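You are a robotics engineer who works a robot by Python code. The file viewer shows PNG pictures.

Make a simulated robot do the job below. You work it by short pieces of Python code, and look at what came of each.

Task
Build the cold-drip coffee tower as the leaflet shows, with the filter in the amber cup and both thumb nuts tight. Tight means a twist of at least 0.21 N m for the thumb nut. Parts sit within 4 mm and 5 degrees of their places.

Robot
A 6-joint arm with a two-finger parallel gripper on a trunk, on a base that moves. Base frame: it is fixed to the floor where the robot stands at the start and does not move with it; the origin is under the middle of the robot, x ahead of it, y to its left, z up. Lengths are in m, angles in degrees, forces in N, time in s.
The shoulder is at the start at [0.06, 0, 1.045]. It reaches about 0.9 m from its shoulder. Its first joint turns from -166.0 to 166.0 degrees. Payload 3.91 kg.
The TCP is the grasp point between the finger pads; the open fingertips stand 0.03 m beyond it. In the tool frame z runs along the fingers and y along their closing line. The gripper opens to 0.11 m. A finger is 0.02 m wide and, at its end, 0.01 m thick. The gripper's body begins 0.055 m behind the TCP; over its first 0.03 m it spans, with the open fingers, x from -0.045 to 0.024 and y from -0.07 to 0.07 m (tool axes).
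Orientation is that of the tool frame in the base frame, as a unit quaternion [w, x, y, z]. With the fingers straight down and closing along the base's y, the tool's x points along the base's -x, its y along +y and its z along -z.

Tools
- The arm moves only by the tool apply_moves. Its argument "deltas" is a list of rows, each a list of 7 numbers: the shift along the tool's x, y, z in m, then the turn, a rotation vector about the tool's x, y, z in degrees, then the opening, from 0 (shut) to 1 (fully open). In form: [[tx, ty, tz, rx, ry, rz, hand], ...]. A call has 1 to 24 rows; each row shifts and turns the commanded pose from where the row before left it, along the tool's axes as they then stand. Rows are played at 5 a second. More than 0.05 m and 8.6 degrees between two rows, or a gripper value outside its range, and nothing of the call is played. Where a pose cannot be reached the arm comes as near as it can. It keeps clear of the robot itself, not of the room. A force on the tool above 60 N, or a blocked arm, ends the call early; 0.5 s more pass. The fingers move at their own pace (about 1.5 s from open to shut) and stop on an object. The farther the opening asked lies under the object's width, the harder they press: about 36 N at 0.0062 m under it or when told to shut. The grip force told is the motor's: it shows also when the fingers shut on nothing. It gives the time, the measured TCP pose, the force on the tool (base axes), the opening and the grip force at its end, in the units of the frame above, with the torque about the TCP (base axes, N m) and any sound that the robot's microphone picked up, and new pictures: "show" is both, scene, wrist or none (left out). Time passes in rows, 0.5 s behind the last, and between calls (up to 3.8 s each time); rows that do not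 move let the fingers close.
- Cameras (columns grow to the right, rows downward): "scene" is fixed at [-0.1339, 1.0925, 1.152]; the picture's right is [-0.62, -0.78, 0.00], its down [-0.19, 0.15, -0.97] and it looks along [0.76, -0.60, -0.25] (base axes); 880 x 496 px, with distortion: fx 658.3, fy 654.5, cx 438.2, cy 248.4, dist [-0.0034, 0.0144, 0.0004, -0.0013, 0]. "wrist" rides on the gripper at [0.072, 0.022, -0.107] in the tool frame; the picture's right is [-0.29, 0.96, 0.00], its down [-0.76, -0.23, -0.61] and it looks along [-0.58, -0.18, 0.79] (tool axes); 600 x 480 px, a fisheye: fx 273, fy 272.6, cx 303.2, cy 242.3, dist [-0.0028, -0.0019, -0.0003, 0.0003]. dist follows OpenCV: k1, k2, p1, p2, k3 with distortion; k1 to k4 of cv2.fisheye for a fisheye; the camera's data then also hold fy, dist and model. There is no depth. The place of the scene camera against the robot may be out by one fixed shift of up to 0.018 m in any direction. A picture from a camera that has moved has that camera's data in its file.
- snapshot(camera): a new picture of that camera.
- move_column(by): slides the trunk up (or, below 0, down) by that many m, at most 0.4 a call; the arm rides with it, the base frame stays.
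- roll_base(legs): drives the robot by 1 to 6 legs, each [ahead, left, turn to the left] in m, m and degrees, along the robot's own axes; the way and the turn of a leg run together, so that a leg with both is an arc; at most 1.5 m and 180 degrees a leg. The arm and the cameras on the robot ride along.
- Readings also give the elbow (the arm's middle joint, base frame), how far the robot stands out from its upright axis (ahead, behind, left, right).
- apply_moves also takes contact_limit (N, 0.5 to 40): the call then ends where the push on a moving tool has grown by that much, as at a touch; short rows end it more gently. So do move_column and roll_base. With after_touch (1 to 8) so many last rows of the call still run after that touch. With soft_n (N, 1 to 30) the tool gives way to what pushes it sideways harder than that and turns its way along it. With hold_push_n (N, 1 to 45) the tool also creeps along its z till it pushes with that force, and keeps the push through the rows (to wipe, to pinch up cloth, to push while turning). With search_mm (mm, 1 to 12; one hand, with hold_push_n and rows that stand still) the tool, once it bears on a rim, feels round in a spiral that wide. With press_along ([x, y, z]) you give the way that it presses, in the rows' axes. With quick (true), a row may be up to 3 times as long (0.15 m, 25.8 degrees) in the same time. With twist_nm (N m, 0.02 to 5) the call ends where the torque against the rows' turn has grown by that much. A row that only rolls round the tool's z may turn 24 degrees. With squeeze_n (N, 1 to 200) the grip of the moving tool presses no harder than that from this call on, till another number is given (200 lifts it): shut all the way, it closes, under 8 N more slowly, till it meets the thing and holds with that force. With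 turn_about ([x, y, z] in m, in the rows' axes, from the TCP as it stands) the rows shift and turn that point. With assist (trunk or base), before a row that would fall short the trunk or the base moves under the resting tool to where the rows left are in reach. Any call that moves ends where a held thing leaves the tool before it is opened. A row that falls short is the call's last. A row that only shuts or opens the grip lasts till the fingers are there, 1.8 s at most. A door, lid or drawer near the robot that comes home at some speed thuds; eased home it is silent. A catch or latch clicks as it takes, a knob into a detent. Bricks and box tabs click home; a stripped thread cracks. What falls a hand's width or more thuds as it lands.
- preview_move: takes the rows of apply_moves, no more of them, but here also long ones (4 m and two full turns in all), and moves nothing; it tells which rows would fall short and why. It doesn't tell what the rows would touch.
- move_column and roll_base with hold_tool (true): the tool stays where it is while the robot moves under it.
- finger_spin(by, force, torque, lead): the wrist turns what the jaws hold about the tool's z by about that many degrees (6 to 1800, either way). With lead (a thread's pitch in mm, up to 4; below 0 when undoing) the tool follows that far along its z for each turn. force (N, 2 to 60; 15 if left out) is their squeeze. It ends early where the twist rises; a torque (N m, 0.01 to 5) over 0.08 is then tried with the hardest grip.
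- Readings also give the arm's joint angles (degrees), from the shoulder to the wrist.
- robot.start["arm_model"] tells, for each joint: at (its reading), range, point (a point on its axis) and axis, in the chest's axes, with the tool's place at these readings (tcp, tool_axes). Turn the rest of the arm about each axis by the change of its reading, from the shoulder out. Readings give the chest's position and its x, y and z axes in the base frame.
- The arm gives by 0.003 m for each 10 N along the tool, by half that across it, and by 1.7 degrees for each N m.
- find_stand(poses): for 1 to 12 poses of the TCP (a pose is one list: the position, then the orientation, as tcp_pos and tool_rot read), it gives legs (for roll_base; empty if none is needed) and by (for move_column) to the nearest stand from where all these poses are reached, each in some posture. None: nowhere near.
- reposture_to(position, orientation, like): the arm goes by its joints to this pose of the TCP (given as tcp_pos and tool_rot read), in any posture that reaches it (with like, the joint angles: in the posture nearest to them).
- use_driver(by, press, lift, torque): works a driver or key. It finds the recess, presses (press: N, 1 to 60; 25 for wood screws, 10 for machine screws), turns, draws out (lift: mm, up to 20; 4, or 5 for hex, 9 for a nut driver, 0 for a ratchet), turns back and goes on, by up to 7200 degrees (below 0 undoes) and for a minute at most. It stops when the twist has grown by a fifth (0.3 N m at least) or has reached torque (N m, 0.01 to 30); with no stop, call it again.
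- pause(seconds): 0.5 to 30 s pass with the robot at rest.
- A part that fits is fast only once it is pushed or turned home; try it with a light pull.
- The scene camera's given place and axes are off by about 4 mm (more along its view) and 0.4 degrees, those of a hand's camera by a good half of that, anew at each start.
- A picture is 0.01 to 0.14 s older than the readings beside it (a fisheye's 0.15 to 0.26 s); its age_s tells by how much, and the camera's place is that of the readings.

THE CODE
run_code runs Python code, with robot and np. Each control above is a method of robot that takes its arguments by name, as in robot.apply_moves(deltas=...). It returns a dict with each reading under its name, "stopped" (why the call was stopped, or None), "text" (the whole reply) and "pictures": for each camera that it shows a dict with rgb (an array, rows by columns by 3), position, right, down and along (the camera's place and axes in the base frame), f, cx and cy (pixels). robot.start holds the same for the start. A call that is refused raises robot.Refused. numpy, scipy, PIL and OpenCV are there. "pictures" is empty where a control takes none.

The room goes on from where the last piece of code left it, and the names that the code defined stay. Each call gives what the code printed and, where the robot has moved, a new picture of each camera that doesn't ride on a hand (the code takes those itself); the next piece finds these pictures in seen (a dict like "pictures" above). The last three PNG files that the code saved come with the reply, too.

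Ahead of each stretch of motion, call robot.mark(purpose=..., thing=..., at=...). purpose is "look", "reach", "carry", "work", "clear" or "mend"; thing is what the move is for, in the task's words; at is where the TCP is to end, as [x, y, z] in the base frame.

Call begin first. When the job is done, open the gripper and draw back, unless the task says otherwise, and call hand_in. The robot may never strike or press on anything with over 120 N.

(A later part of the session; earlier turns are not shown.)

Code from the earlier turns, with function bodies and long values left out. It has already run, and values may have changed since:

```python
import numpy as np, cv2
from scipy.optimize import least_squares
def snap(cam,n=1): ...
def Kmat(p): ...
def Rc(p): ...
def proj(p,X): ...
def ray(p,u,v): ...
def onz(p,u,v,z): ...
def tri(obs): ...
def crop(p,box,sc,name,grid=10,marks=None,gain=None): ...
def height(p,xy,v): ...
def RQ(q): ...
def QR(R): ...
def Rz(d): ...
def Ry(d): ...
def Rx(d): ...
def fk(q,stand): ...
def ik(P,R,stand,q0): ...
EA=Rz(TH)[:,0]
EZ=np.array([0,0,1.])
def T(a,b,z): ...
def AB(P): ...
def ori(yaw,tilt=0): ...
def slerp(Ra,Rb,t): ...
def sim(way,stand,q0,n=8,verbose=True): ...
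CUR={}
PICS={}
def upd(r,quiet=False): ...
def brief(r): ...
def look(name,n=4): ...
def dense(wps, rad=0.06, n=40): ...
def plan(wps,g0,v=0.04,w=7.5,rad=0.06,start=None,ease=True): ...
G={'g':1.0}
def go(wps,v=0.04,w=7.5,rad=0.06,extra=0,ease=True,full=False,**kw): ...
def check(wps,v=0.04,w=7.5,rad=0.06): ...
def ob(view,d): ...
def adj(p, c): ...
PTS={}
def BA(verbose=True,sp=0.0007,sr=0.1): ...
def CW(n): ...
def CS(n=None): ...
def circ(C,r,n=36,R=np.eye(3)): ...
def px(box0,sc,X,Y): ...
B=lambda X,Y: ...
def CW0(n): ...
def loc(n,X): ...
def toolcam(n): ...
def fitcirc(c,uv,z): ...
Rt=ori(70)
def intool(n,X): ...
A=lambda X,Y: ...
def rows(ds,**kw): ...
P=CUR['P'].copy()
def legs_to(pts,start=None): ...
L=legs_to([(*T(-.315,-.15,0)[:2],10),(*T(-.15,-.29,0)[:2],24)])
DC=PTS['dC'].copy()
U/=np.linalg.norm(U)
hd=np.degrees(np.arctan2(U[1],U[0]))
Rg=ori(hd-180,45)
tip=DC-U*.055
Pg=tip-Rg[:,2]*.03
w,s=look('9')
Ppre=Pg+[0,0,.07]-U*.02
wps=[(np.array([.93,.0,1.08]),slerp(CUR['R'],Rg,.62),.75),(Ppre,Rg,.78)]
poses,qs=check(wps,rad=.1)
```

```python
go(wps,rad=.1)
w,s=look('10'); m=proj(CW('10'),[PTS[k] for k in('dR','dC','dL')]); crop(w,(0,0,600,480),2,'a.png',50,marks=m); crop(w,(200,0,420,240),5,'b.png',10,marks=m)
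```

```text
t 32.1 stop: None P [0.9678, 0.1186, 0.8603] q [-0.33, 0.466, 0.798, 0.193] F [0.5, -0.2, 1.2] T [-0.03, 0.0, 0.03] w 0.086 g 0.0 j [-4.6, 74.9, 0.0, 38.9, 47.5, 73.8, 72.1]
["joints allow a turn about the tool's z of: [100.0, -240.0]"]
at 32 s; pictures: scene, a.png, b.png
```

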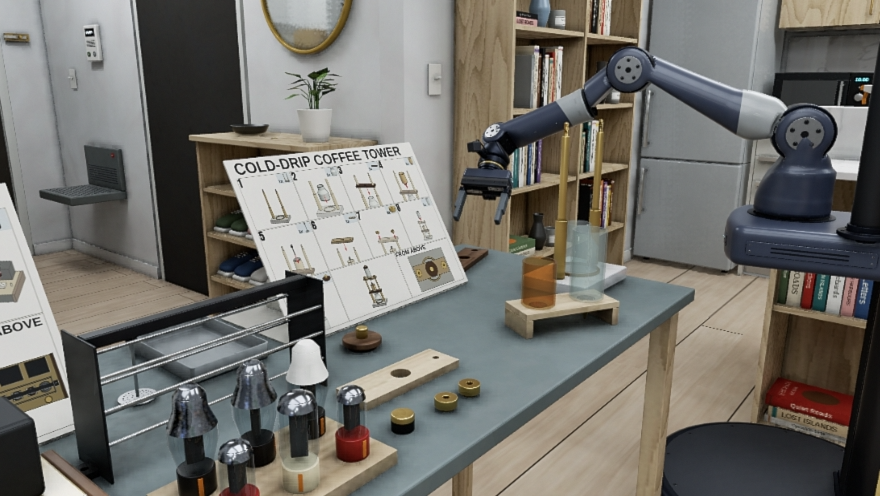

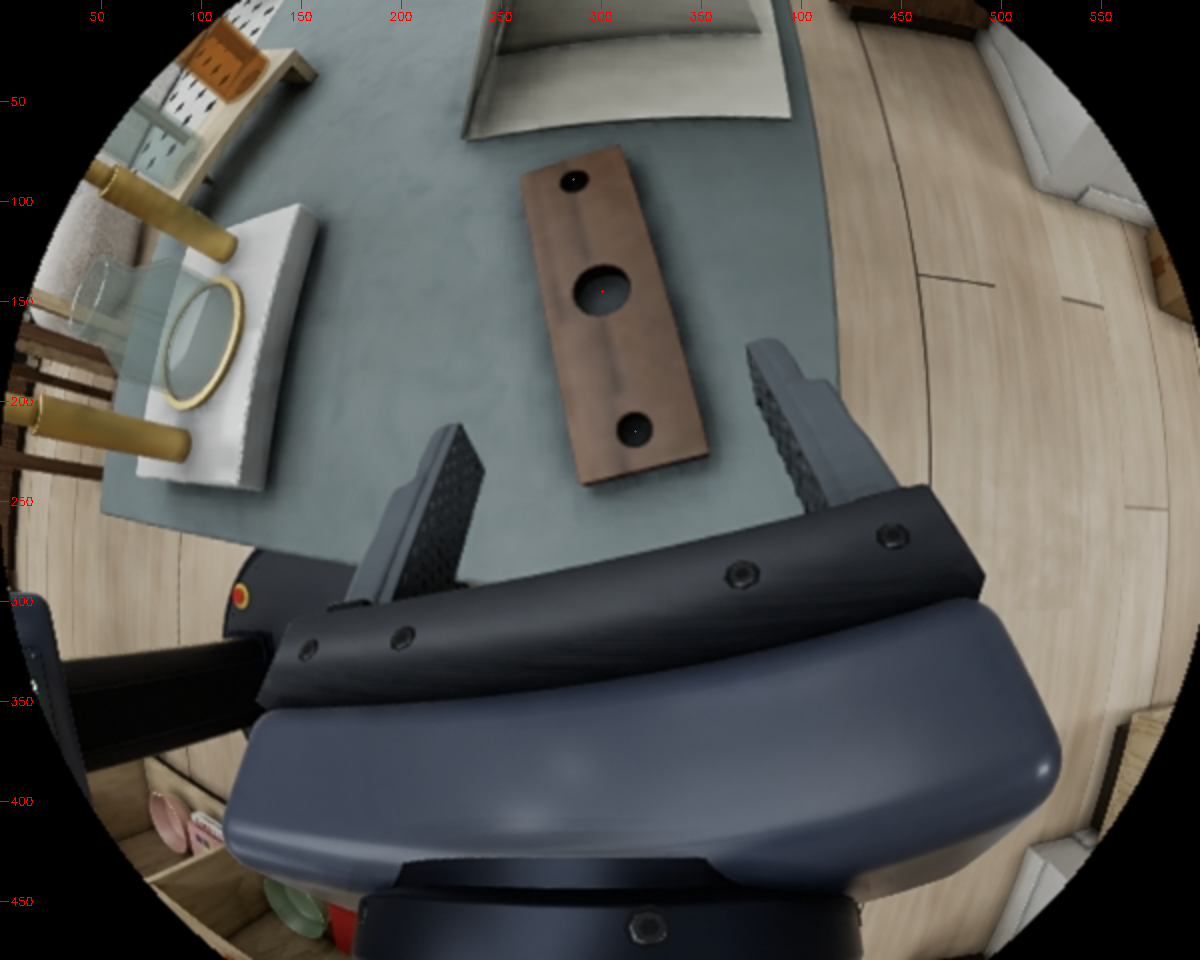

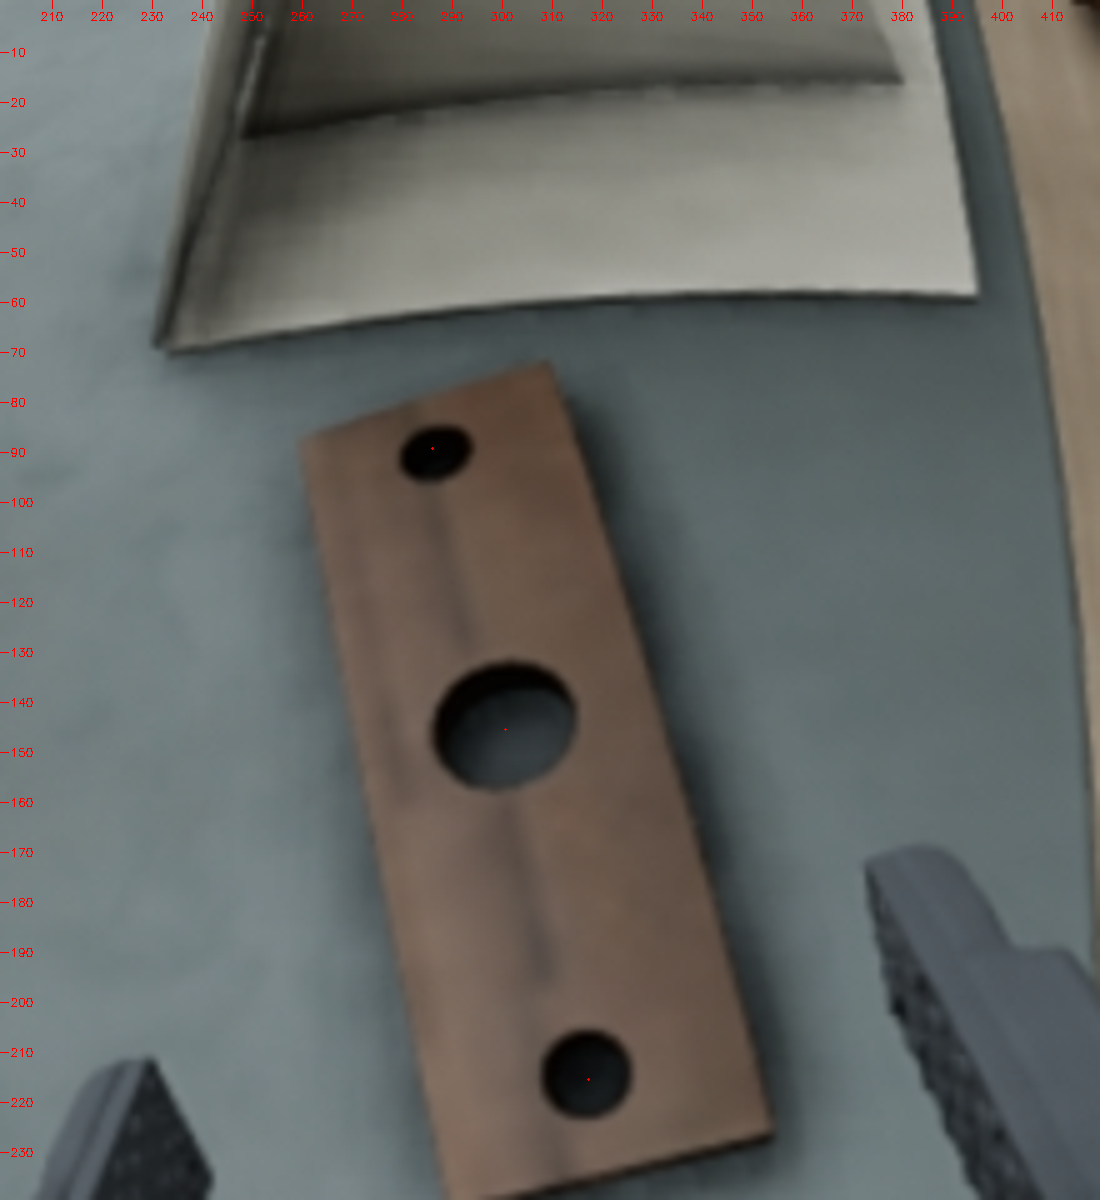

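```python
from scipy.ndimage import map_coordinates, gaussian_filter
def edges(c,uv,nrm,win=2.5,sign=0,thr=3):
    im=c['rgb'].astype(float); ts=np.arange(-win-1,win+1.01,.1); out=[]; idx=[]
    for i,(p,n) in enumerate(zip(uv,nrm)):
        n=n/np.linalg.norm(n); tg=np.array([-n[1],n[0]])
        prof=np.mean([[map_coordinates(im[...,k],[p[1]+ts*n[1]+o*tg[1],p[0]+ts*n[0]+o*tg[0]],order=1,mode='nearest') for k in range(3)] for o in(-.6,0,.6)],0)
        d=gaussian_filter(prof,(0,5),order=(0,1),mode='nearest')*10
        g=np.linalg.norm(d,axis=0) if sign==0 else sign*d.sum(0)/1.73
        j=10+np.argmax(g[10:-10])
        if g[j]>thr and 10<j<len(g)-11: out.append(p+ts[j]*n); idx.append(i)
    return np.array(out),idx
def circedge(c,C,r,win=2.5,sign=0,ang=(0,360),n=48,R=np.eye(3),thr=3):
    t=np.radians(np.linspace(*ang,n,endpoint=False)); e=np.c_[np.cos(t),np.sin(t),0*t]@R.T; tt=np.c_[-np.sin(t),np.cos(t),0*t]@R.T
    uv=proj(c,np.array(C)+r*e); tg=proj(c,np.array(C)+r*e+1e-4*tt)-uv; o=proj(c,np.array(C)+(r+1e-4)*e)-uv
    nr=np.c_[-tg[:,1],tg[:,0]]; nr*=np.sign((nr*o).sum(1))[:,None]
    return edges(c,uv,nr,win,sign,thr)[0]
def rfit(c,uv,z,C0,r0,fixr=False):
    X=np.array([onz(c,u,v,z) for u,v in uv])[:,:2]
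    s=least_squares(lambda x:(np.linalg.norm(X-x[:2],axis=1)-(r0 if fixr else x[2]))*1e3,[C0[0],C0[1],r0],loss='cauchy',f_scale=.25,x_scale=1e-3)
    return np.array([*s.x[:2],z]),(r0 if fixr else s.x[2]),np.median(abs(s.fun))
def cfit(c,C,r,win=2.5,sign=0,ang=(0,360),fixr=False,thr=3,it=3):
    C=np.array(C,float)
    for i in range(it):
        uv=circedge(c,C,r,win if i==0 else min(win,2),sign,ang,thr=thr); C,r,e=rfit(c,uv,C[2],C,r,fixr)
    return C,r,e,uv
c=CW0('10'); o={}
for k,r in(('dR',.008),('dC',.0135),('dL',.008)):
    C,rr,e,uv=cfit(c,[*PTS[k][:2],.771],r,sign=1); print(k,C.round(4),round(rr,4),round(e,2),len(uv)); o[k]=tuple(proj(c,C)[0])
A=lambda X,Y:px((200,0),5,X,Y); B=lambda X,Y:px((0,0),2,X,Y)
cs=[onz(c,*q,.771) for q in(A(299,439),A(549,360),A(775,1130),B(582,483))]; print(np.round(cs,4),[np.linalg.norm(cs[i]-cs[i-1]).round(4) for i in range(4)])
o.update({'bFL':B(299,203),'bFR':B(240,487),'bNR':B(136,474),'tc':B(101,513)})
ob('10',o); BA(sp=.001,sr=.15)
```

```text
dR [0.9536 0.1449 0.771 ] 0.0076 0.02 48
dC [0.9207 0.2037 0.771 ] 0.0133 0.09 48
dL [0.8877 0.2626 0.771 ] 0.0075 0.02 48
[[0.8557 0.2637 0.771 ]
 [0.9037 0.2906 0.771 ]
 [0.9862 0.1441 0.771 ]
 [0.9386 0.1176 0.771 ]] [np.float64(0.168), np.float64(0.0549), np.float64(0.1681), np.float64(0.0545)]
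S rms 0.22 []
0 rms 0.23 []
1 rms 0.36 [('bNR', [1.5, 0.1])]
10 rms 0.31 [('bNR', [0.0, 1.0])]
2 rms 0.16 []
3 rms 0.17 []
5 rms 0.31 [('bFL', [-1.2, -0.1])]
6 rms 0.4 []
FS [[-0.7, -0.2], [-1.0, -0.4], [-0.2, -0.5], [-0.5, -0.0], [-0.2, -0.2], [0.5, -0.0], [1.3, 0.0], [0.6, -0.3], [0.3, 0.5], [-0.1, -0.3], [-0.5, -0.3], [-1.0, -1.2]]
FW [[-1.5, -1.6], [-0.6, 0.4], [0.1, -0.9], [0.8, 0.3]] dz 0.0004535583537510478
scene [-8.51  7.2   5.56 -0.08 -0.09 -0.2 ] wrist [-0.06 -1.75 -3.77 -0.06 -0.08  0.18] {'0': [0.1, -0.45, -0.19, -0.0, 0.03, -0.02], '1': [1.51, 1.06, 1.84, -0.03, -0.09, 0.05], '10': [-0.13, 0.37, -0.6, 0.06, 0.05, 0.02], '2': [0.73, 0.7, 0.45, -0.09, 0.15, -0.01], '3': [0.44, -0.0, -0.67, 0.07, -0.01, -0.05], '5': [-1.21, 0.01, -0.06, -0.09, -0.09, -0.01], '6': [0.4, 0.63, -3.51, -0.09, 0.04, 0.14]}
{'tc': [0.5119, -0.0273, 0.7565], 'bNR': [0.6251, 0.0333, 0.7861], 'bNL': [0.5863, 0.2071, 0.7868], 'cL': [0.6535, 0.2012, 0.8957], 'cR': [0.6835, 0.0685, 0.8966], 'sL': [0.6536, 0.2002, 1.0491], 'tL': [0.6538, 0.2004, 1.072], 'tR': [0.6831, 0.0684, 1.0721], 'sR': [0.6831, 0.0685, 1.0482], 'glass': [0.5258, 0.2779, 0.9141], 'amber': [0.5508, 0.3649, 0.8703], 'carafe': [0.6726, 0.3591, 0.853], 'lid': [0.6552, 0.625, 0.7893], 'lR': [0.5376, 0.5794, 0.7713], 'lC': [0.5261, 0.6462, 0.7711], 'l1': [0.5677, 0.5668, 0.7711], 'l2': [0.5129, 0.5579, 0.7709], 'l3': [0.4838, 0.7254, 0.7717], 'l4': [0.5382, 0.7353, 0.7712], 'n1': [0.4437, 0.5987, 0.7744], 'n2': [0.433, 0.6453, 0.7743], 'stNR': [0.4819, 0.2501, 0.7989], 'stNL': [0.5272, 0.4132, 0.799], 'stFL': [0.5943, 0.3948, 0.7994], 'dC': [0.9206, 0.204, 0.7704], 'dR': [0.9538, 0.1448, 0.7707], 'bFR': [0.7522, 0.0613, 0.7849], 'stFR': [0.5496, 0.2309, 0.8007], 'bFL': [0.7118, 0.2357, 0.7867], 'ring': [0.6686, 0.1349, 0.7895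], 'dL': [0.8874, 0.2636, 0.7705], 'lL': [0.5142, 0.7144, 0.7701]}
at 32 s; pictures: none, as the robot has not moved
```

```python
DC=np.array([.9207,.2037,.771]); U=np.array([-.0659,.1177,0]); U/=np.linalg.norm(U); hd=np.degrees(np.arctan2(U[1],U[0])); Rg=ori(hd-180,45)
tip=DC-U*.048; tip[2]=.7595+.0071; Pg=tip-Rg[:,2]*.03; print(hd,Pg)
go([(Pg+[0,0,.012],Rg,.68)],v=.025)
d=CUR['R'].T@(Pg-CUR['P'])
r=rows([[*(d/5),0,0,0,.68]]*5,contact_limit=3)
w,s=look('11'); crop(w,(170,0,450,300),4,'a.png',10); crop(s,(440,200,520,290),10,'b.png',10)
```

```text
119.2443791724841 [0.95451312 0.14330844 0.7878132 ]
t 33.6 stop: None P [0.9567, 0.145, 0.8015] q [-0.331, 0.464, 0.798, 0.195] F [0.4, 0.2, -0.1] T [-0.01, -0.02, 0.0] w 0.075 g 0.2 j [-7.1, 81.5, 0.0, 35.8, 49.0, 69.8, 70.7]
["joints allow a turn about the tool's z of: [100.0, -240.0]"]
t 35.4 stop: stopped in row 5: the force on the tool changed by as much as was asked; the commanded pose now lies on the row's line, as far along as the tool got P [0.9527, 0.1425, 0.7882] q [-0.331, 0.465, 0.798, 0.194] F [0.3, -0.6, -0.2] T [-0.01, -0.01, 0.01] w 0.075 g 0.0 j [-7.1, 82.5, 0.0, 36.4, 49.5, 68.8, 69.5]
["joints allow a turn about the tool's z of: [100.0, -240.0]", "stopped in row 5: the force on the tool changed by as much as was asked; the commanded pose now lies on the row's line, as far along as the tool got"]
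at 35 s; pictures: scene, a.png, b.png
```

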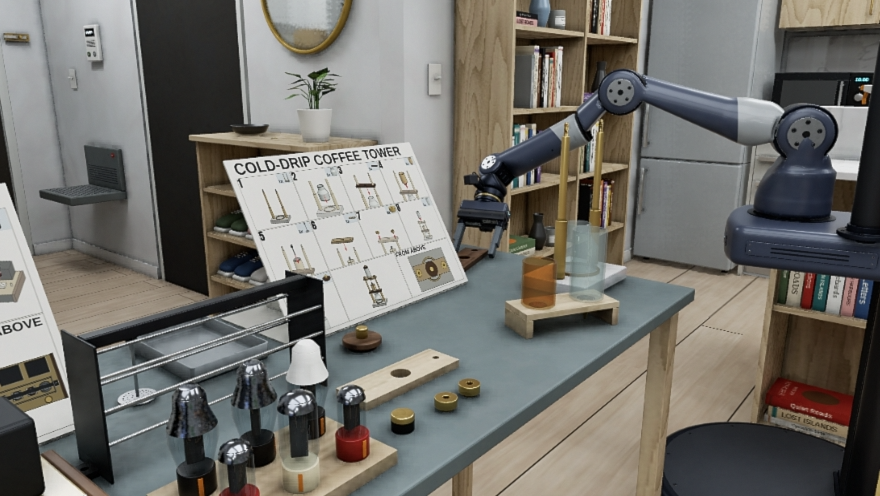

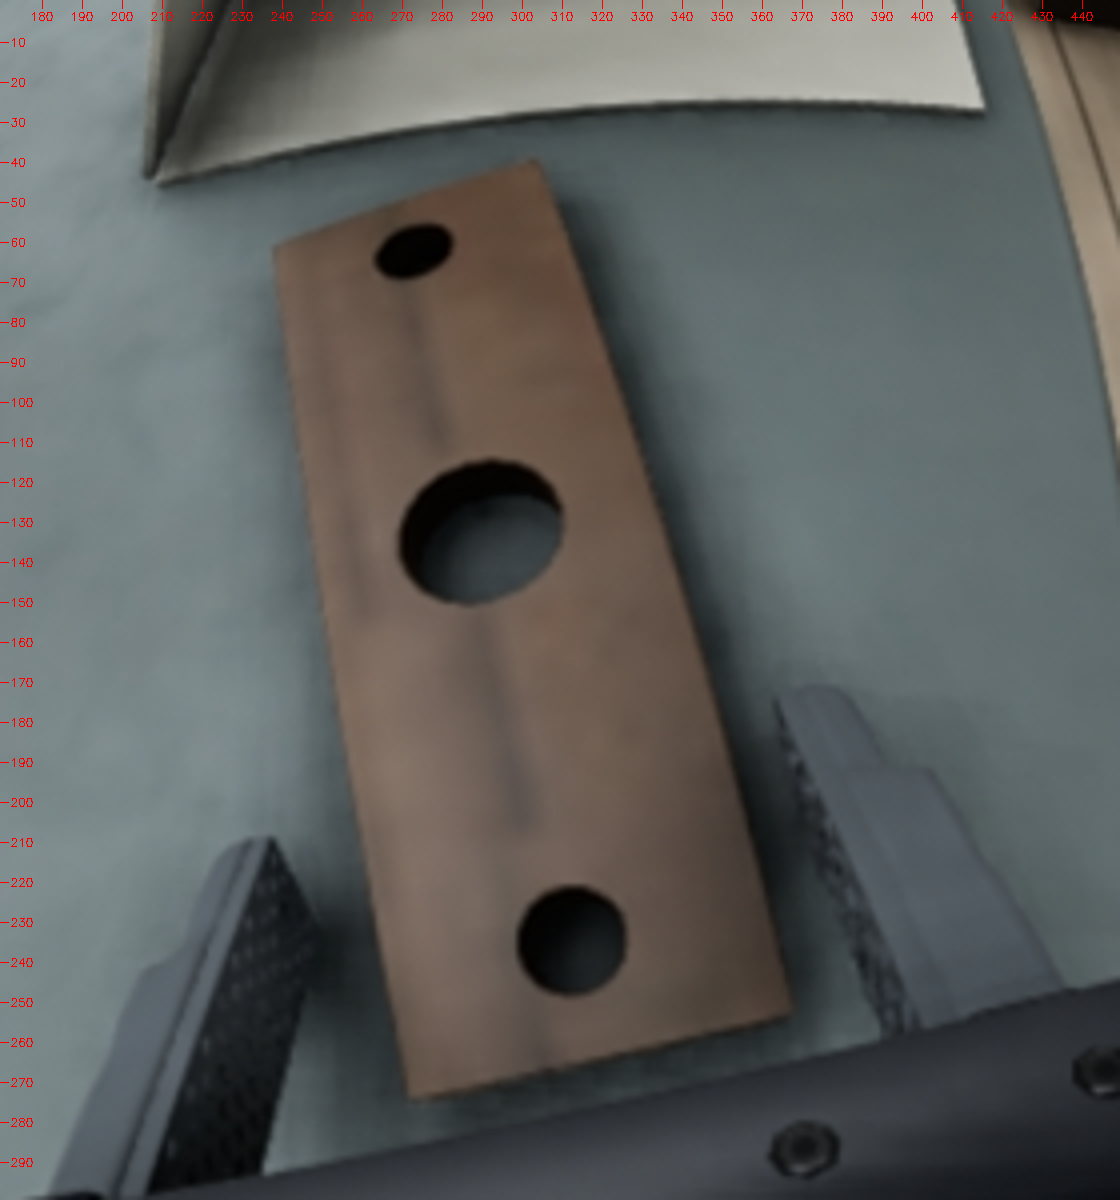

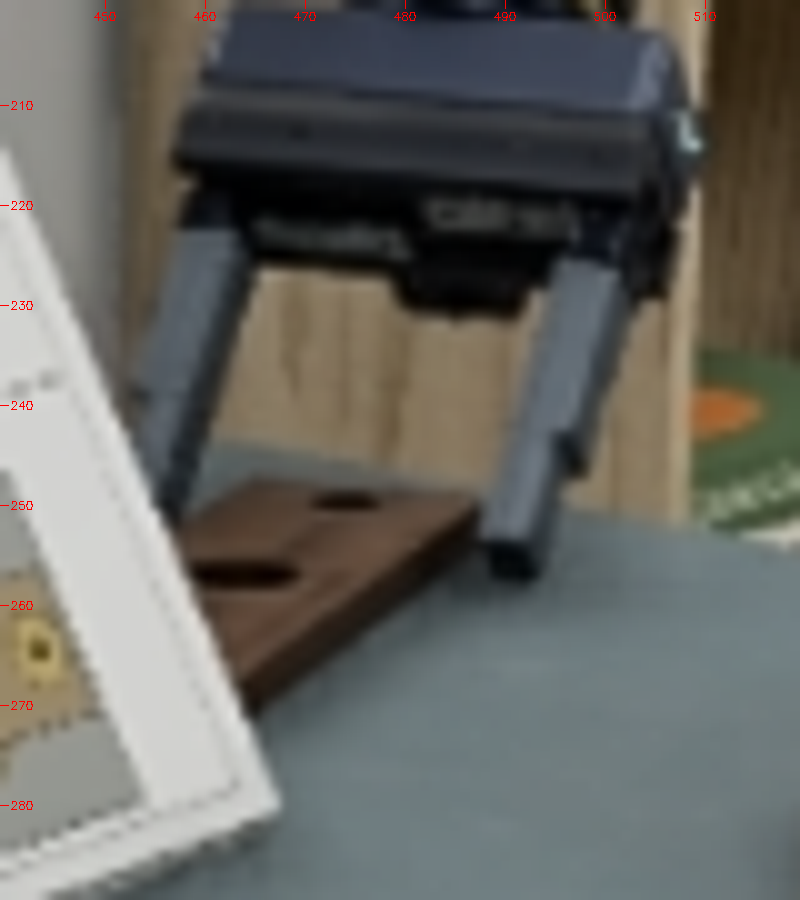

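```python
up=CUR['R'].T@np.array([0,0,.0005])
rows([[*up,0,0,0,.58],[0,0,0,0,0,0,0]],squeeze_n=200)
w,s=look('12')
c=CW0('12'); H12={}
for k,r in(('dR',.0075),('dC',.0133),('dL',.0075)):
    C,rr,e,uv=cfit(c,[*PTS[k][:2],.771],r,win=5,sign=1); print(k,C.round(4),round(rr,4),round(e,2),len(uv)); H12[k]=(c['R'].T@(C-c['P']),uv)
robot.mark(purpose='carry',thing='dark shelf',at=[0.684,0.065,0.926])
go([(CUR['P']+[0,0,.06]-U*.01,Rg,0)],v=.025)
w,s=look('13'); crop(w,(170,0,450,300),4,'a.png',10,marks=np.vstack([v[1] for v in H12.values()])); crop(s,(420,160,540,290),8,'b.png',10)
```

```text
t 36.7 stop: None P [0.9521, 0.144, 0.7889] q [-0.331, 0.466, 0.798, 0.193] F [1.0, -0.7, -0.1] T [0.01, 0.0, -0.01] w 0.0553 g 35.3 j [-7.2, 82.6, 0.0, 36.0, 49.3, 69.0, 69.9]
["joints allow a turn about the tool's z of: [100.0, -240.0]"]
dR [0.9505 0.1449 0.771 ] 0.0078 0.06 48
dC [0.917  0.2036 0.771 ] 0.0135 0.07 48
dL [0.8834 0.2623 0.771 ] 0.0075 0.01 48
t 38.1 stop: None P [0.9576, 0.1344, 0.852] q [-0.331, 0.466, 0.798, 0.192] F [0.3, -0.3, -0.5] T [-0.03, -0.04, 0.05] w 0.0553 g 35.3 j [-6.2, 75.4, 0.0, 39.6, 47.9, 72.1, 72.3]
["joints allow a turn about the tool's z of: [100.0, -240.0]"]
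at 38 s; pictures: scene, a.png, b.png
```

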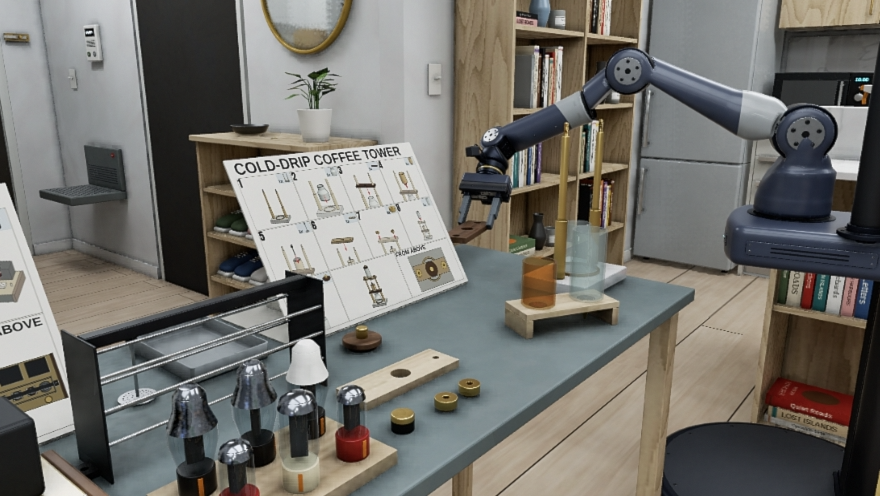

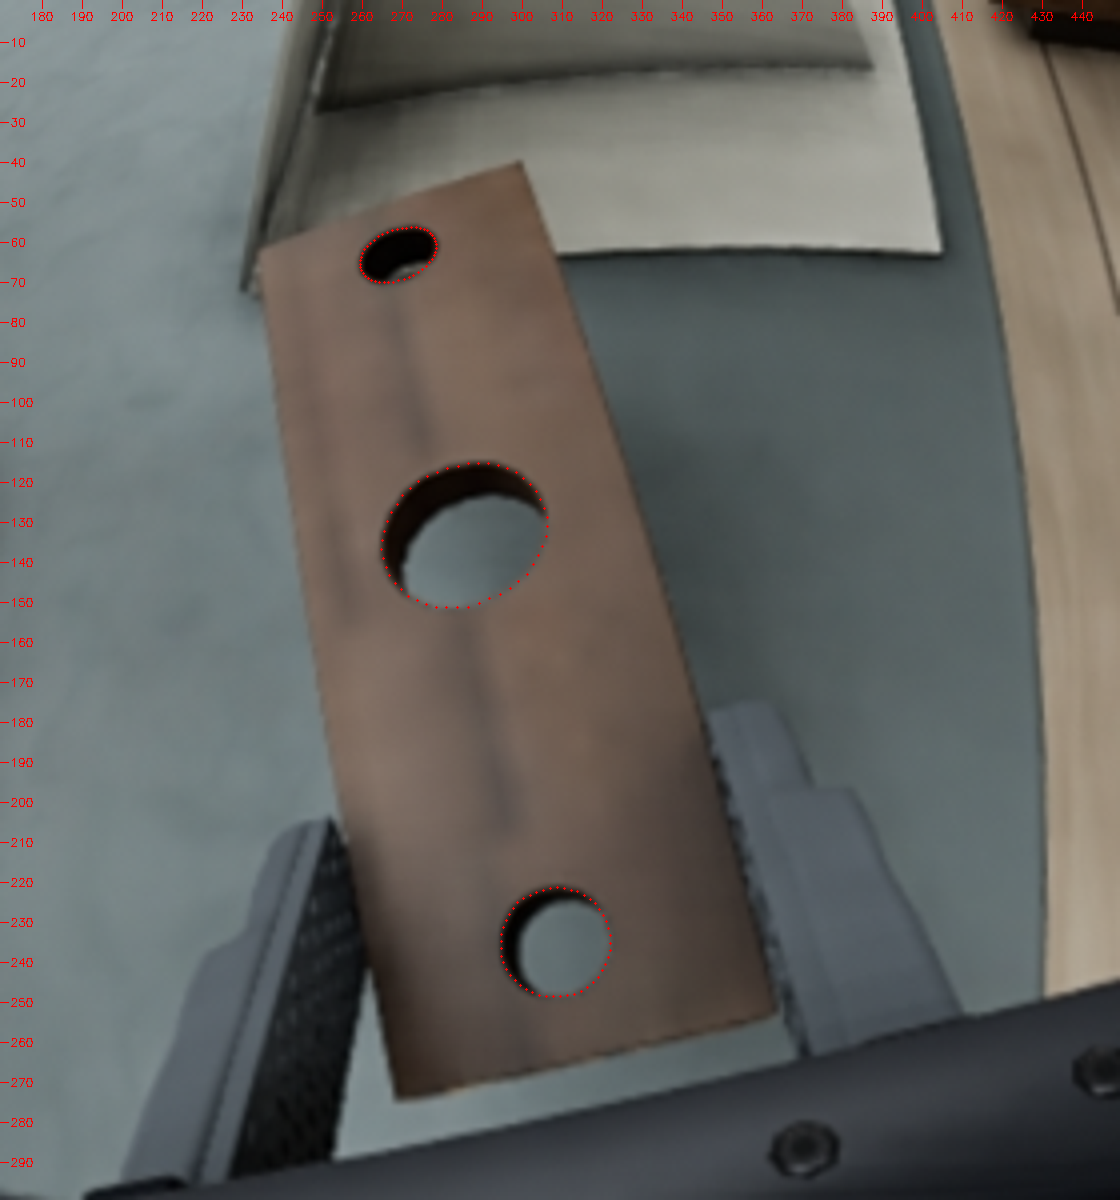

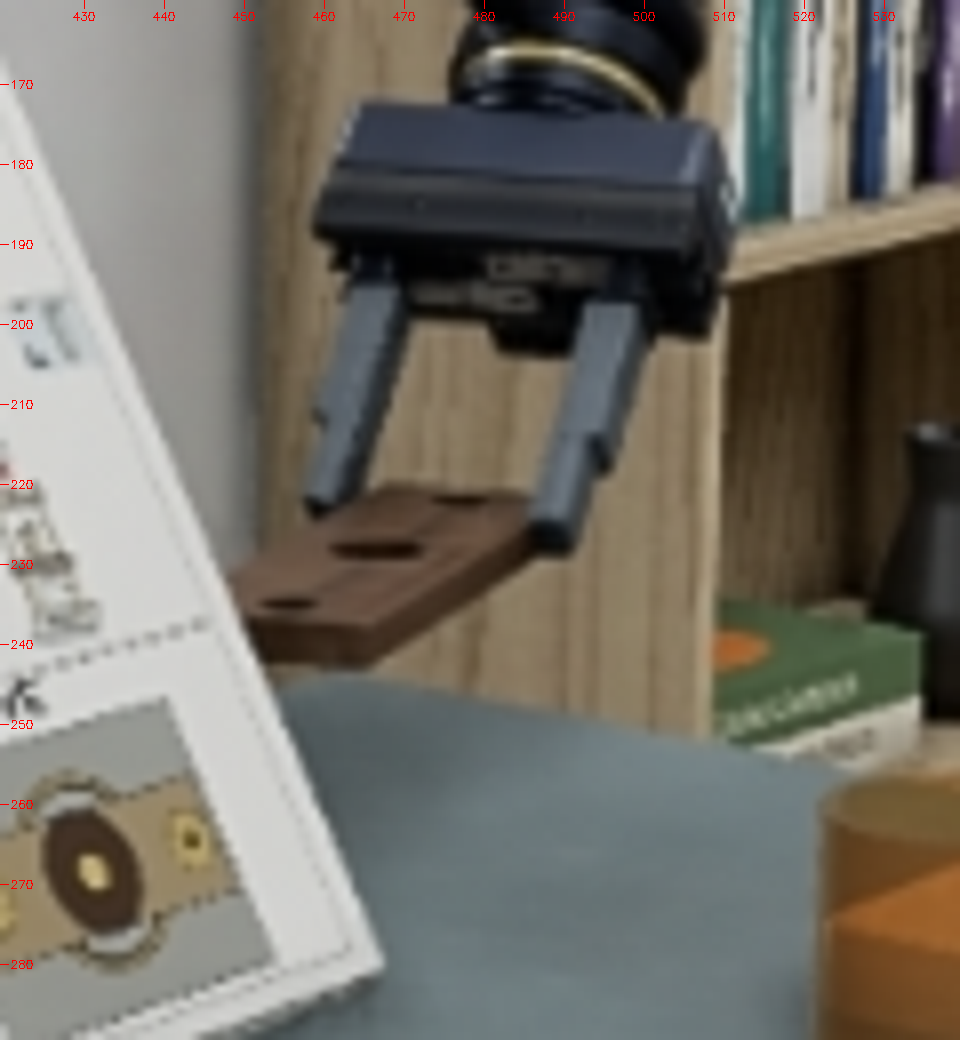

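```python
hR,hL=H12['dR'][0],H12['dL'][0]; c=PICS['12'][0]; nT=c['R'].T@EZ   # shelf normal in tool axes
def frame(u,n): u=u-n*(u@n); u/=np.linalg.norm(u); return np.c_[u,np.cross(n,u),n]
def pose_for(hR,hL,nT,pR,pL,ztop):
    R=frame(np.r_[(pL-pR)[:2],0],EZ)@frame(hL-hR,nT).T
    C=(pR+pL)/2; C=np.array([C[0],C[1],ztop]); return C-R@((hR+hL)/2),R
P1,R1=pose_for(hR,hL,nT,PTS['tR'],PTS['tL'],1.072+.015+.012); print(hR,hL,nT,P1,AB(P1))
wps=[(T(.45,.04,1.0),slerp(Rg,R1,.3),0),(T(.36,.05,1.135),slerp(Rg,R1,.8),0),(P1+[0,0,.012],R1,0,.01),(P1,R1,0)]
poses,qs=check(wps,v=.035,rad=.08)
print(np.round([AB(p+R@hL) for p,R,g in poses],3).tolist())
```

```text
[-0.01152617 -0.00094946  0.01379049] [ 0.08403014 -0.00166113  0.10948266] [ 7.07607143e-01 -4.63642995e-04 -7.06605913e-01] [0.68434755 0.06699574 1.1169    ] [0.19383992 0.05732724 1.1169    ]
rows 16 err 0.0 qmin [-21.   9.  39.  47.  52.  73.] qmax [ -5.  76. 101.  48.  73. 100.] step [3. 5. 6. 1. 3. 3.]
every row is in reach
[[0.433, 0.196, 0.834], [0.432, 0.194, 0.845], [0.43, 0.191, 0.867], [0.427, 0.186, 0.9], [0.423, 0.182, 0.933], [0.417, 0.179, 0.965], [0.408, 0.178, 0.996], [0.396, 0.179, 1.026], [0.382, 0.181, 1.055], [0.364, 0.184, 1.08], [0.34, 0.186, 1.1], [0.311, 0.188, 1.111], [0.28, 0.19, 1.114], [0.248, 0.192, 1.113], [0.216, 0.193, 1.112], [0.194, 0.194, 1.109], [0.192, 0.194, 1.099]]
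at 38 s; pictures: scene
```

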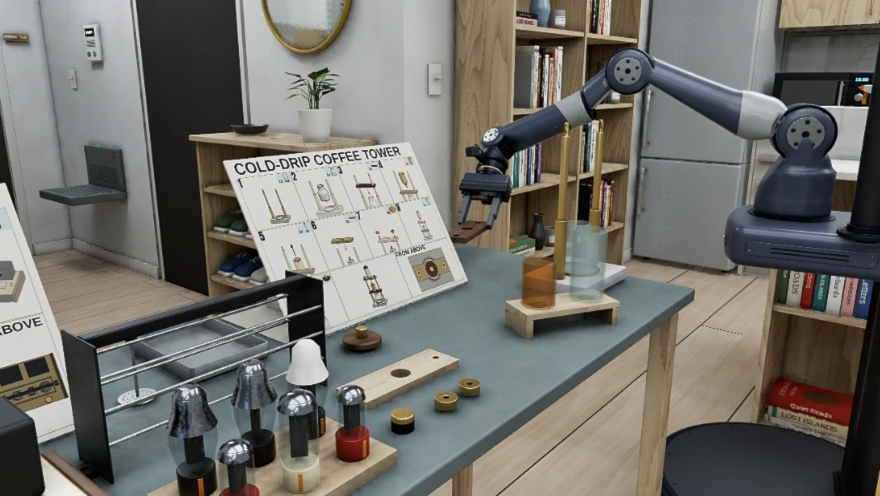

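```python
wps=[(T(.45,.04,1.0),slerp(Rg,R1,.3),0),(T(.37,.05,1.125),slerp(Rg,R1,.85),0),(P1+EA*.06+[0,0,.004],R1,0)]
go(wps,v=.035,rad=.08)
w,s=look('14'); m=proj(CW('14'),[PTS[k] for k in('tL','tR','sL','sR','cL','cR')])
crop(w,(130,20,400,300),4,'a.png',10,marks=np.vstack([m]+[v[1] for v in H12.values()])); crop(s,(500,20,640,160),8,'b.png',10)
```

```text
t 41.3 stop: None P [0.7427, 0.08, 1.1173] q [-0.298, 0.581, 0.718, 0.242] F [-0.4, -0.1, -0.4] T [-0.05, -0.05, 0.0] w 0.0553 g 35.2 j [-16.3, 17.4, 0.0, 92.1, 48.7, 56.4, 95.3]
["joints allow a turn about the tool's z of: [70.0, -260.0]"]
at 41 s; pictures: scene, a.png, b.png
```

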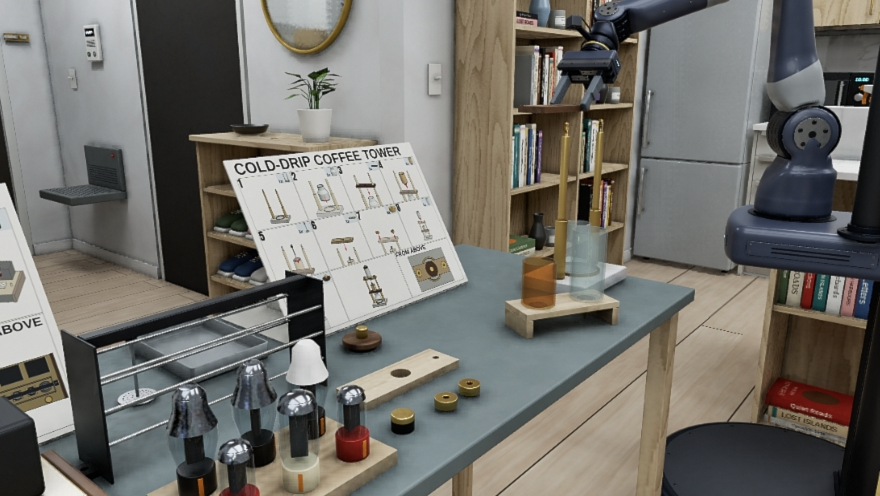

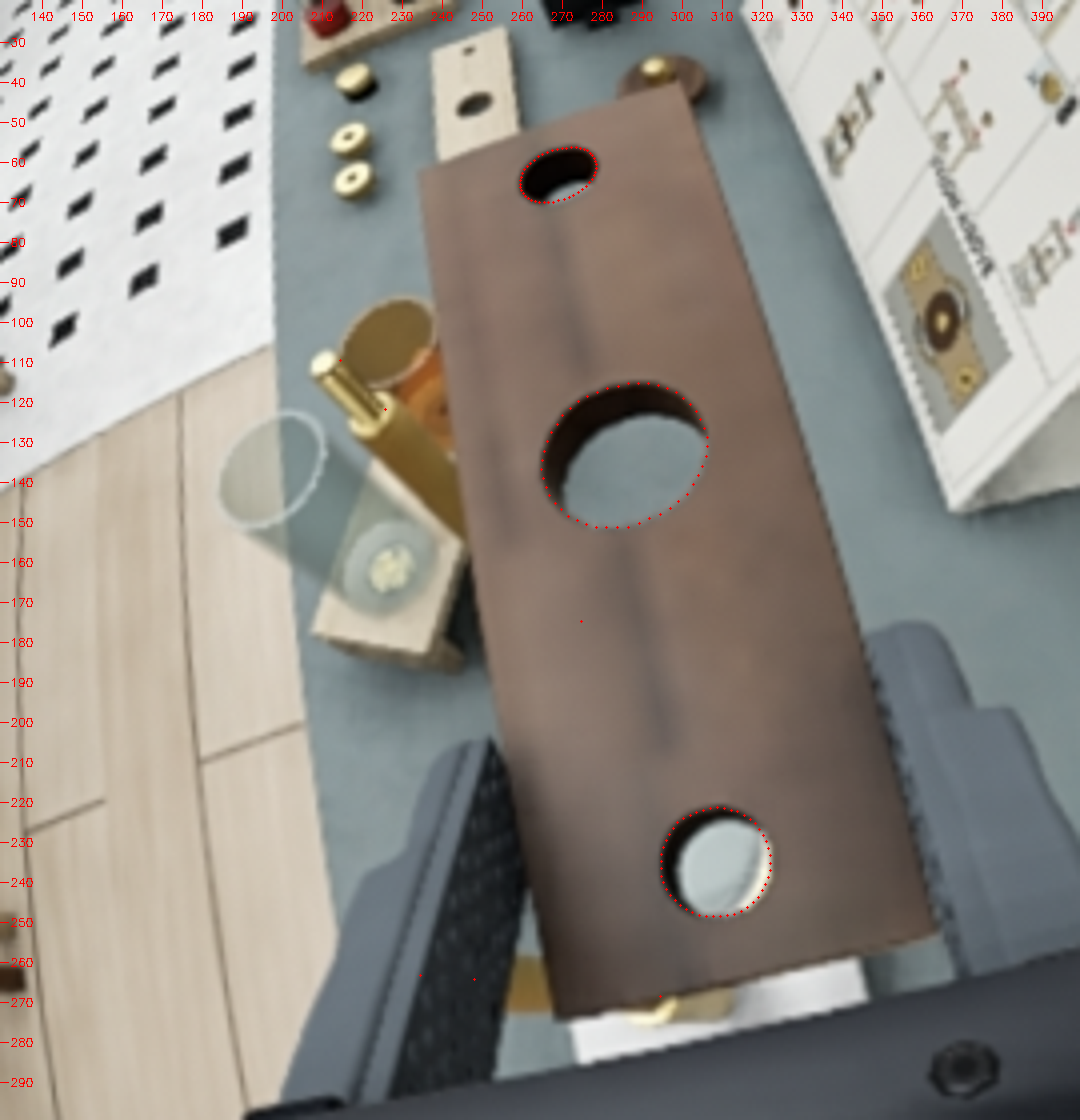

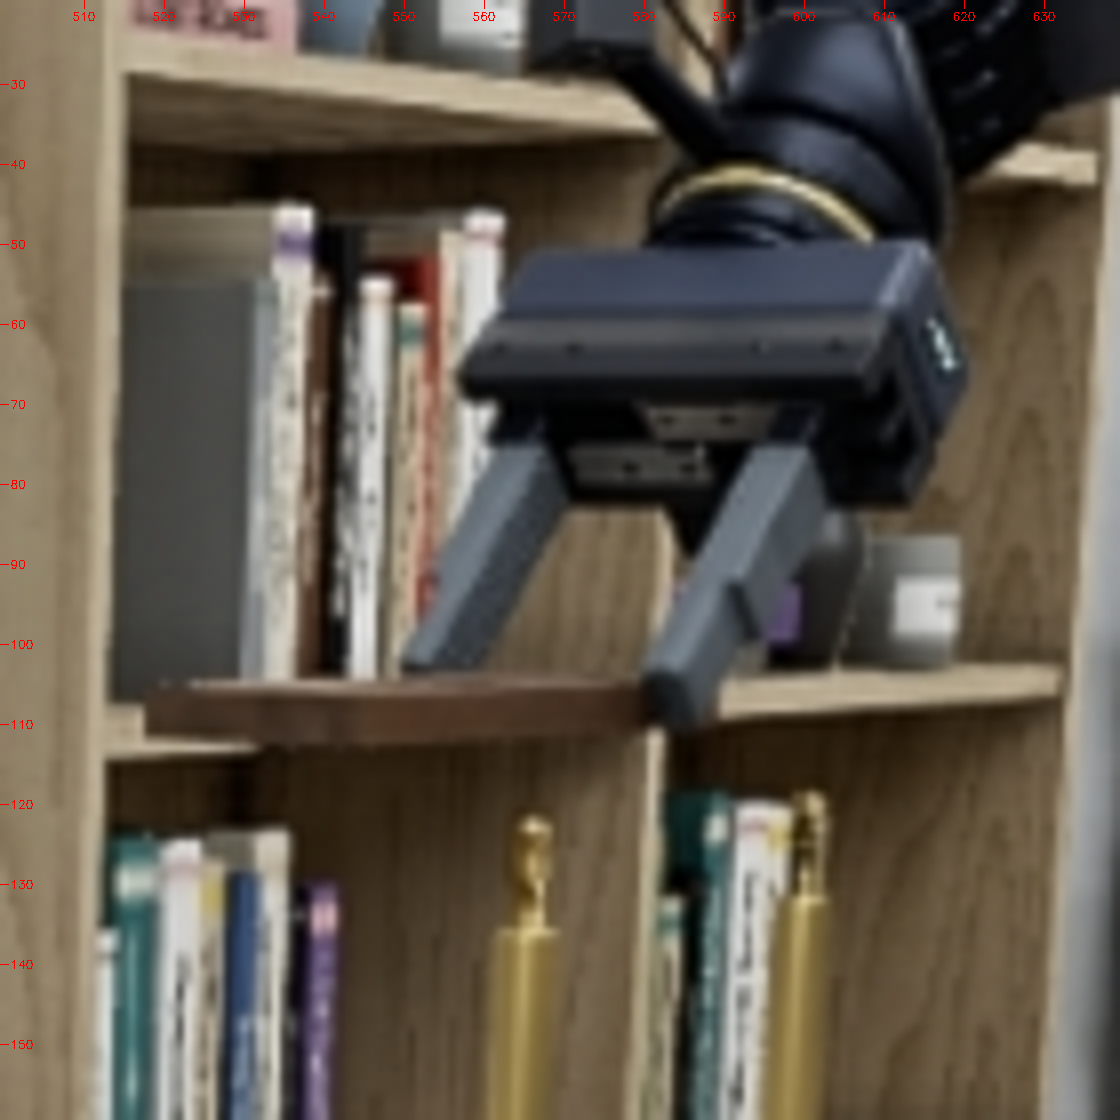

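```python
crop(w,(175,20,315,200),7,'a.png',10); crop(w,(240,240,370,295),9,'b.png',10)
```

```text
at 41 s; pictures: a.png, b.png
```

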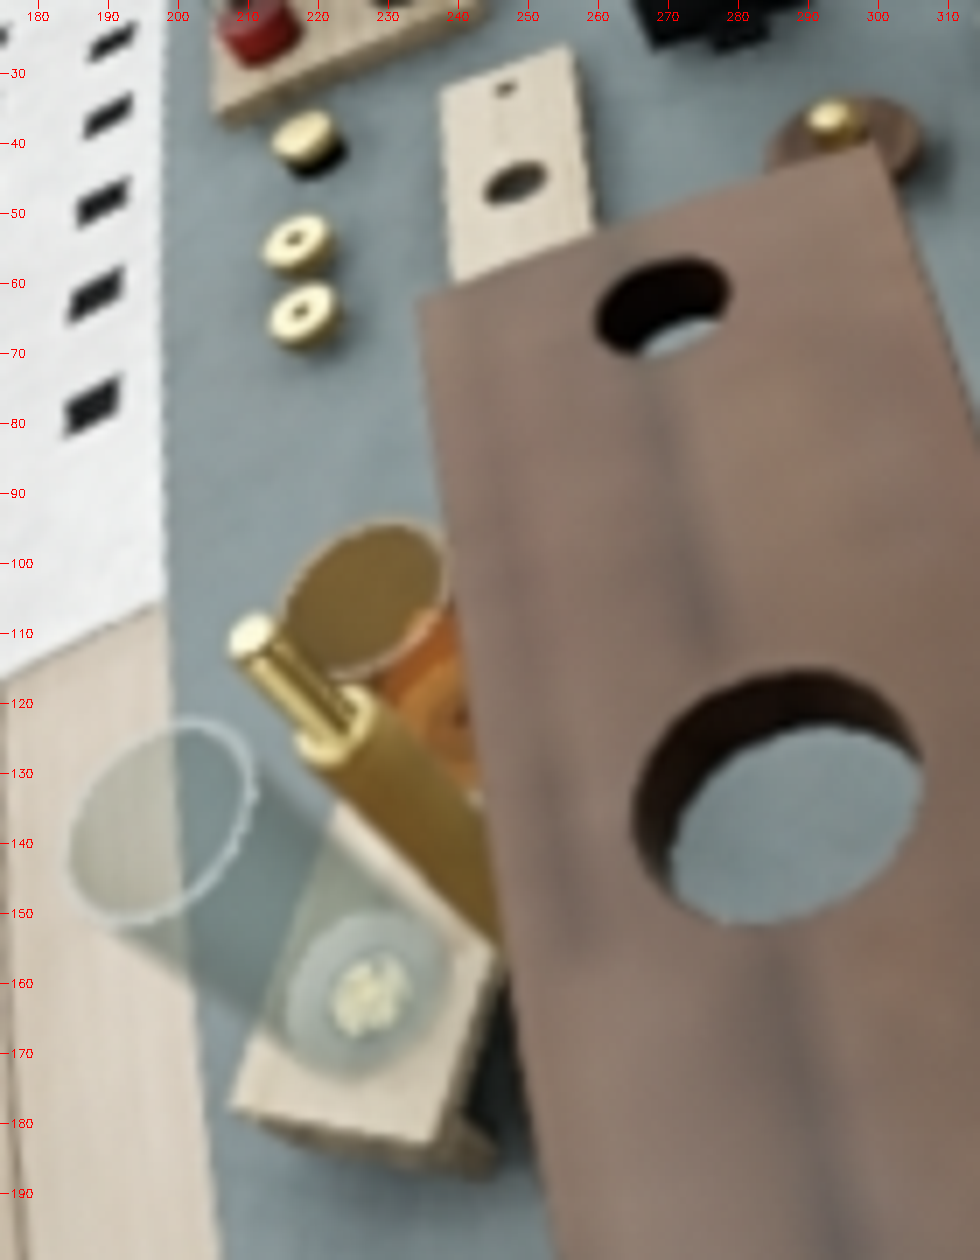

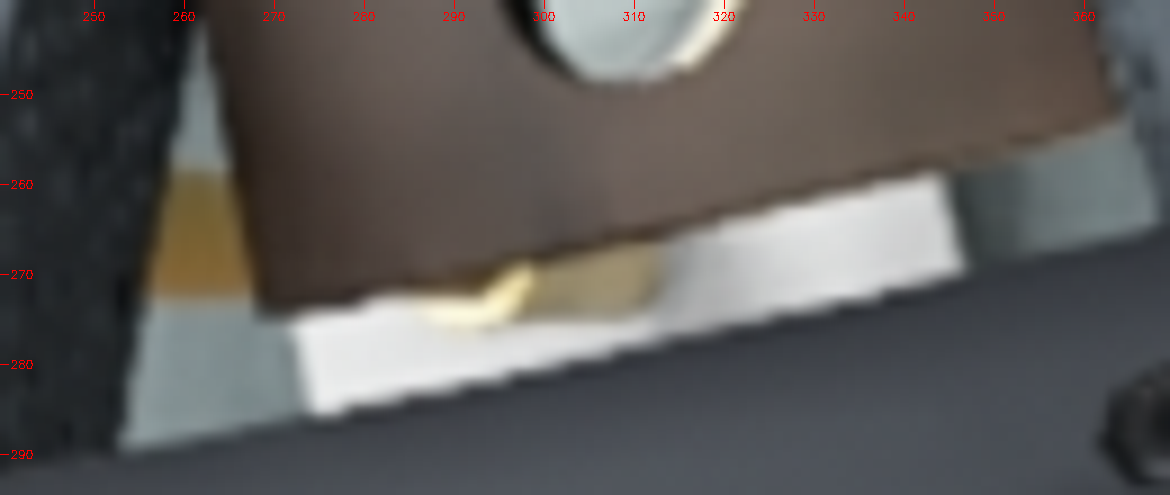

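```python
A=lambda X,Y:px((175,20),7,X,Y)
ob('14',{'tL':A(251,636),'sL':A(336,724),'glass':A(162,821),'amber':A(366,598),'n1':A(301,312),'n2':A(295,239),'lC':A(515,183),'lL':A(505,89),'lid':A(828,118),'stNR':A(230,1104),'stFR':A(431,1143),'l3':A(438,94),'l4':A(569,42)})
BA(sp=.0015,sr=.2)
c=CW('14'); print(proj(c,[PTS['cR'],[*PTS['cR'][:2],1.01],[*PTS['cR'][:2],1.0]]))
p=PICS['14'][0]
for k,h in(('tR',hR),('tL',hL)): print(k,AB(loc('14',PTS[k])).round(4),AB(p['P']+p['R']@h).round(4))
```

```text
S rms 0.22 []
0 rms 0.23 []
1 rms 0.35 [('bNR', [1.4, 0.1])]
10 rms 0.3 [('bNR', [0.1, 0.9])]
14 rms 0.3 [('glass', [-0.9, 0.2])]
2 rms 0.17 []
3 rms 0.17 []
5 rms 0.3 [('bFL', [-1.2, -0.1])]
6 rms 0.34 []
FS [[-0.6, -0.2], [-0.9, -0.5], [-0.1, -0.5], [-0.5, 0.0], [-0.2, -0.2], [0.5, 0.0], [1.3, 0.1], [0.6, -0.2], [0.3, 0.5], [-0.2, -0.2], [-0.6, -0.2], [-1.1, -1.0]]
FW [[-1.6, -1.5], [-0.7, 0.5], [0.0, -0.8], [0.7, 0.4]] dz 0.0005048249656380666
scene [-8.24  7.51  6.75 -0.05 -0.09 -0.18] wrist [-0.07 -1.84 -3.77 -0.05 -0.05  0.19] {'0': [0.39, -0.42, 0.01, 0.0, 0.05, -0.03], '1': [2.19, 0.89, 2.05, -0.01, -0.1, 0.03], '10': [-0.96, 0.06, -0.81, 0.13, 0.06, 0.01], '14': [2.97, 0.57, -2.27, -0.04, 0.11, 0.11], '2': [1.03, 0.64, 0.67, -0.1, 0.16, -0.01], '3': [0.88, 0.25, -0.89, 0.07, -0.03, -0.06], '5': [-0.86, 0.19, 0.18, -0.12, -0.09, -0.0], '6': [0.7, 1.02, -4.44, -0.14, 0.05, 0.2]}
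{'tc': [0.5118, -0.0265, 0.757], 'bNR': [0.6248, 0.0339, 0.7866], 'bNL': [0.586, 0.2075, 0.7874], 'cL': [0.6532, 0.2015, 0.896], 'cR': [0.6832, 0.0691, 0.8969], 'sL': [0.6533, 0.2005, 1.0491], 'tL': [0.6533, 0.2004, 1.0724], 'tR': [0.6827, 0.0689, 1.0722], 'sR': [0.6827, 0.069, 1.0484], 'glass': [0.5258, 0.2784, 0.9141], 'amber': [0.5505, 0.3651, 0.8707], 'carafe': [0.6722, 0.3594, 0.8534], 'lid': [0.6541, 0.6249, 0.7901], 'lR': [0.5373, 0.5794, 0.7718], 'lC': [0.5257, 0.6461, 0.7717], 'l1': [0.5673, 0.5668, 0.7716], 'l2': [0.5126, 0.5579, 0.7714], 'l3': [0.4834, 0.7251, 0.7721], 'l4': [0.538, 0.7351, 0.7718], 'n1': [0.4435, 0.5987, 0.7748], 'n2': [0.4328, 0.6453, 0.7748], 'stNR': [0.4817, 0.2506, 0.7993], 'stNL': [0.5269, 0.4134, 0.7995], 'stFL': [0.594, 0.395, 0.7999], 'dC': [0.9198, 0.2044, 0.7709], 'dR': [0.953, 0.1453, 0.7712], 'bFR': [0.7517, 0.062, 0.7854], 'stFR': [0.5494, 0.2312, 0.8013], 'bFL': [0.7113, 0.236, 0.7874], 'ring': [0.6683, 0.1354, 0.7895], 'dL': [0.8866, 0.2641, 0.7711], 'lL': [0.5142, 0.7125, 0.772]}
[[291.55212541 267.49608373]
 [261.42161321 264.62936962]
 [265.07470064 264.98853762]]
tR [0.1892 0.0611 1.0708] [0.2527 0.0594 1.0994]
tL [0.188  0.1959 1.0712] [0.2524 0.1946 1.0996]
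at 41 s; pictures: none, as the robot has not moved
```

```python
P1,R1=pose_for(hR,hL,nT,loc('14',PTS['tR']),loc('14',PTS['tL']),1.071+.012+.008); print(P1)
go([(P1+[0,0,.004],R1,0,.008),(P1,R1,0)],v=.02)
dn=CUR['R'].T@(-EZ)
r=rows([[*(dn*.004),0,0,0,0]]*6,contact_limit=2.5)
w,s=look('15'); m=proj(CW0('15'),[PTS[k] for k in('tL','tR')])
crop(w,(244,40,294,90),18,'a.png',5); crop(w,(283,210,333,260),18,'b.png',5); crop(s,(530,80,640,160),10,'c.png',10)
```

```text
[0.68038472 0.06810995 1.1089    ]
t 43.7 stop: None P [0.6794, 0.0687, 1.1076] q [-0.3, 0.577, 0.72, 0.241] F [0.7, -0.2, -1.4] T [-0.08, 0.0, 0.02] w 0.0553 g 35.4 j [-21.8, 10.3, 0.0, 102.1, 49.7, 51.0, 96.5]
["joints allow a turn about the tool's z of: [70.0, -270.0]"]
t 45.2 stop: None P [0.6791, 0.0684, 1.0844] q [-0.3, 0.577, 0.72, 0.241] F [-0.7, 1.1, -1.0] T [-0.05, -0.03, 0.02] w 0.0553 g 35.5 j [-21.8, 12.2, 0.0, 104.4, 52.5, 48.2, 92.1]
["joints allow a turn about the tool's z of: [80.0, -260.0]"]
at 45 s; pictures: scene, a.png, b.png, c.png
```

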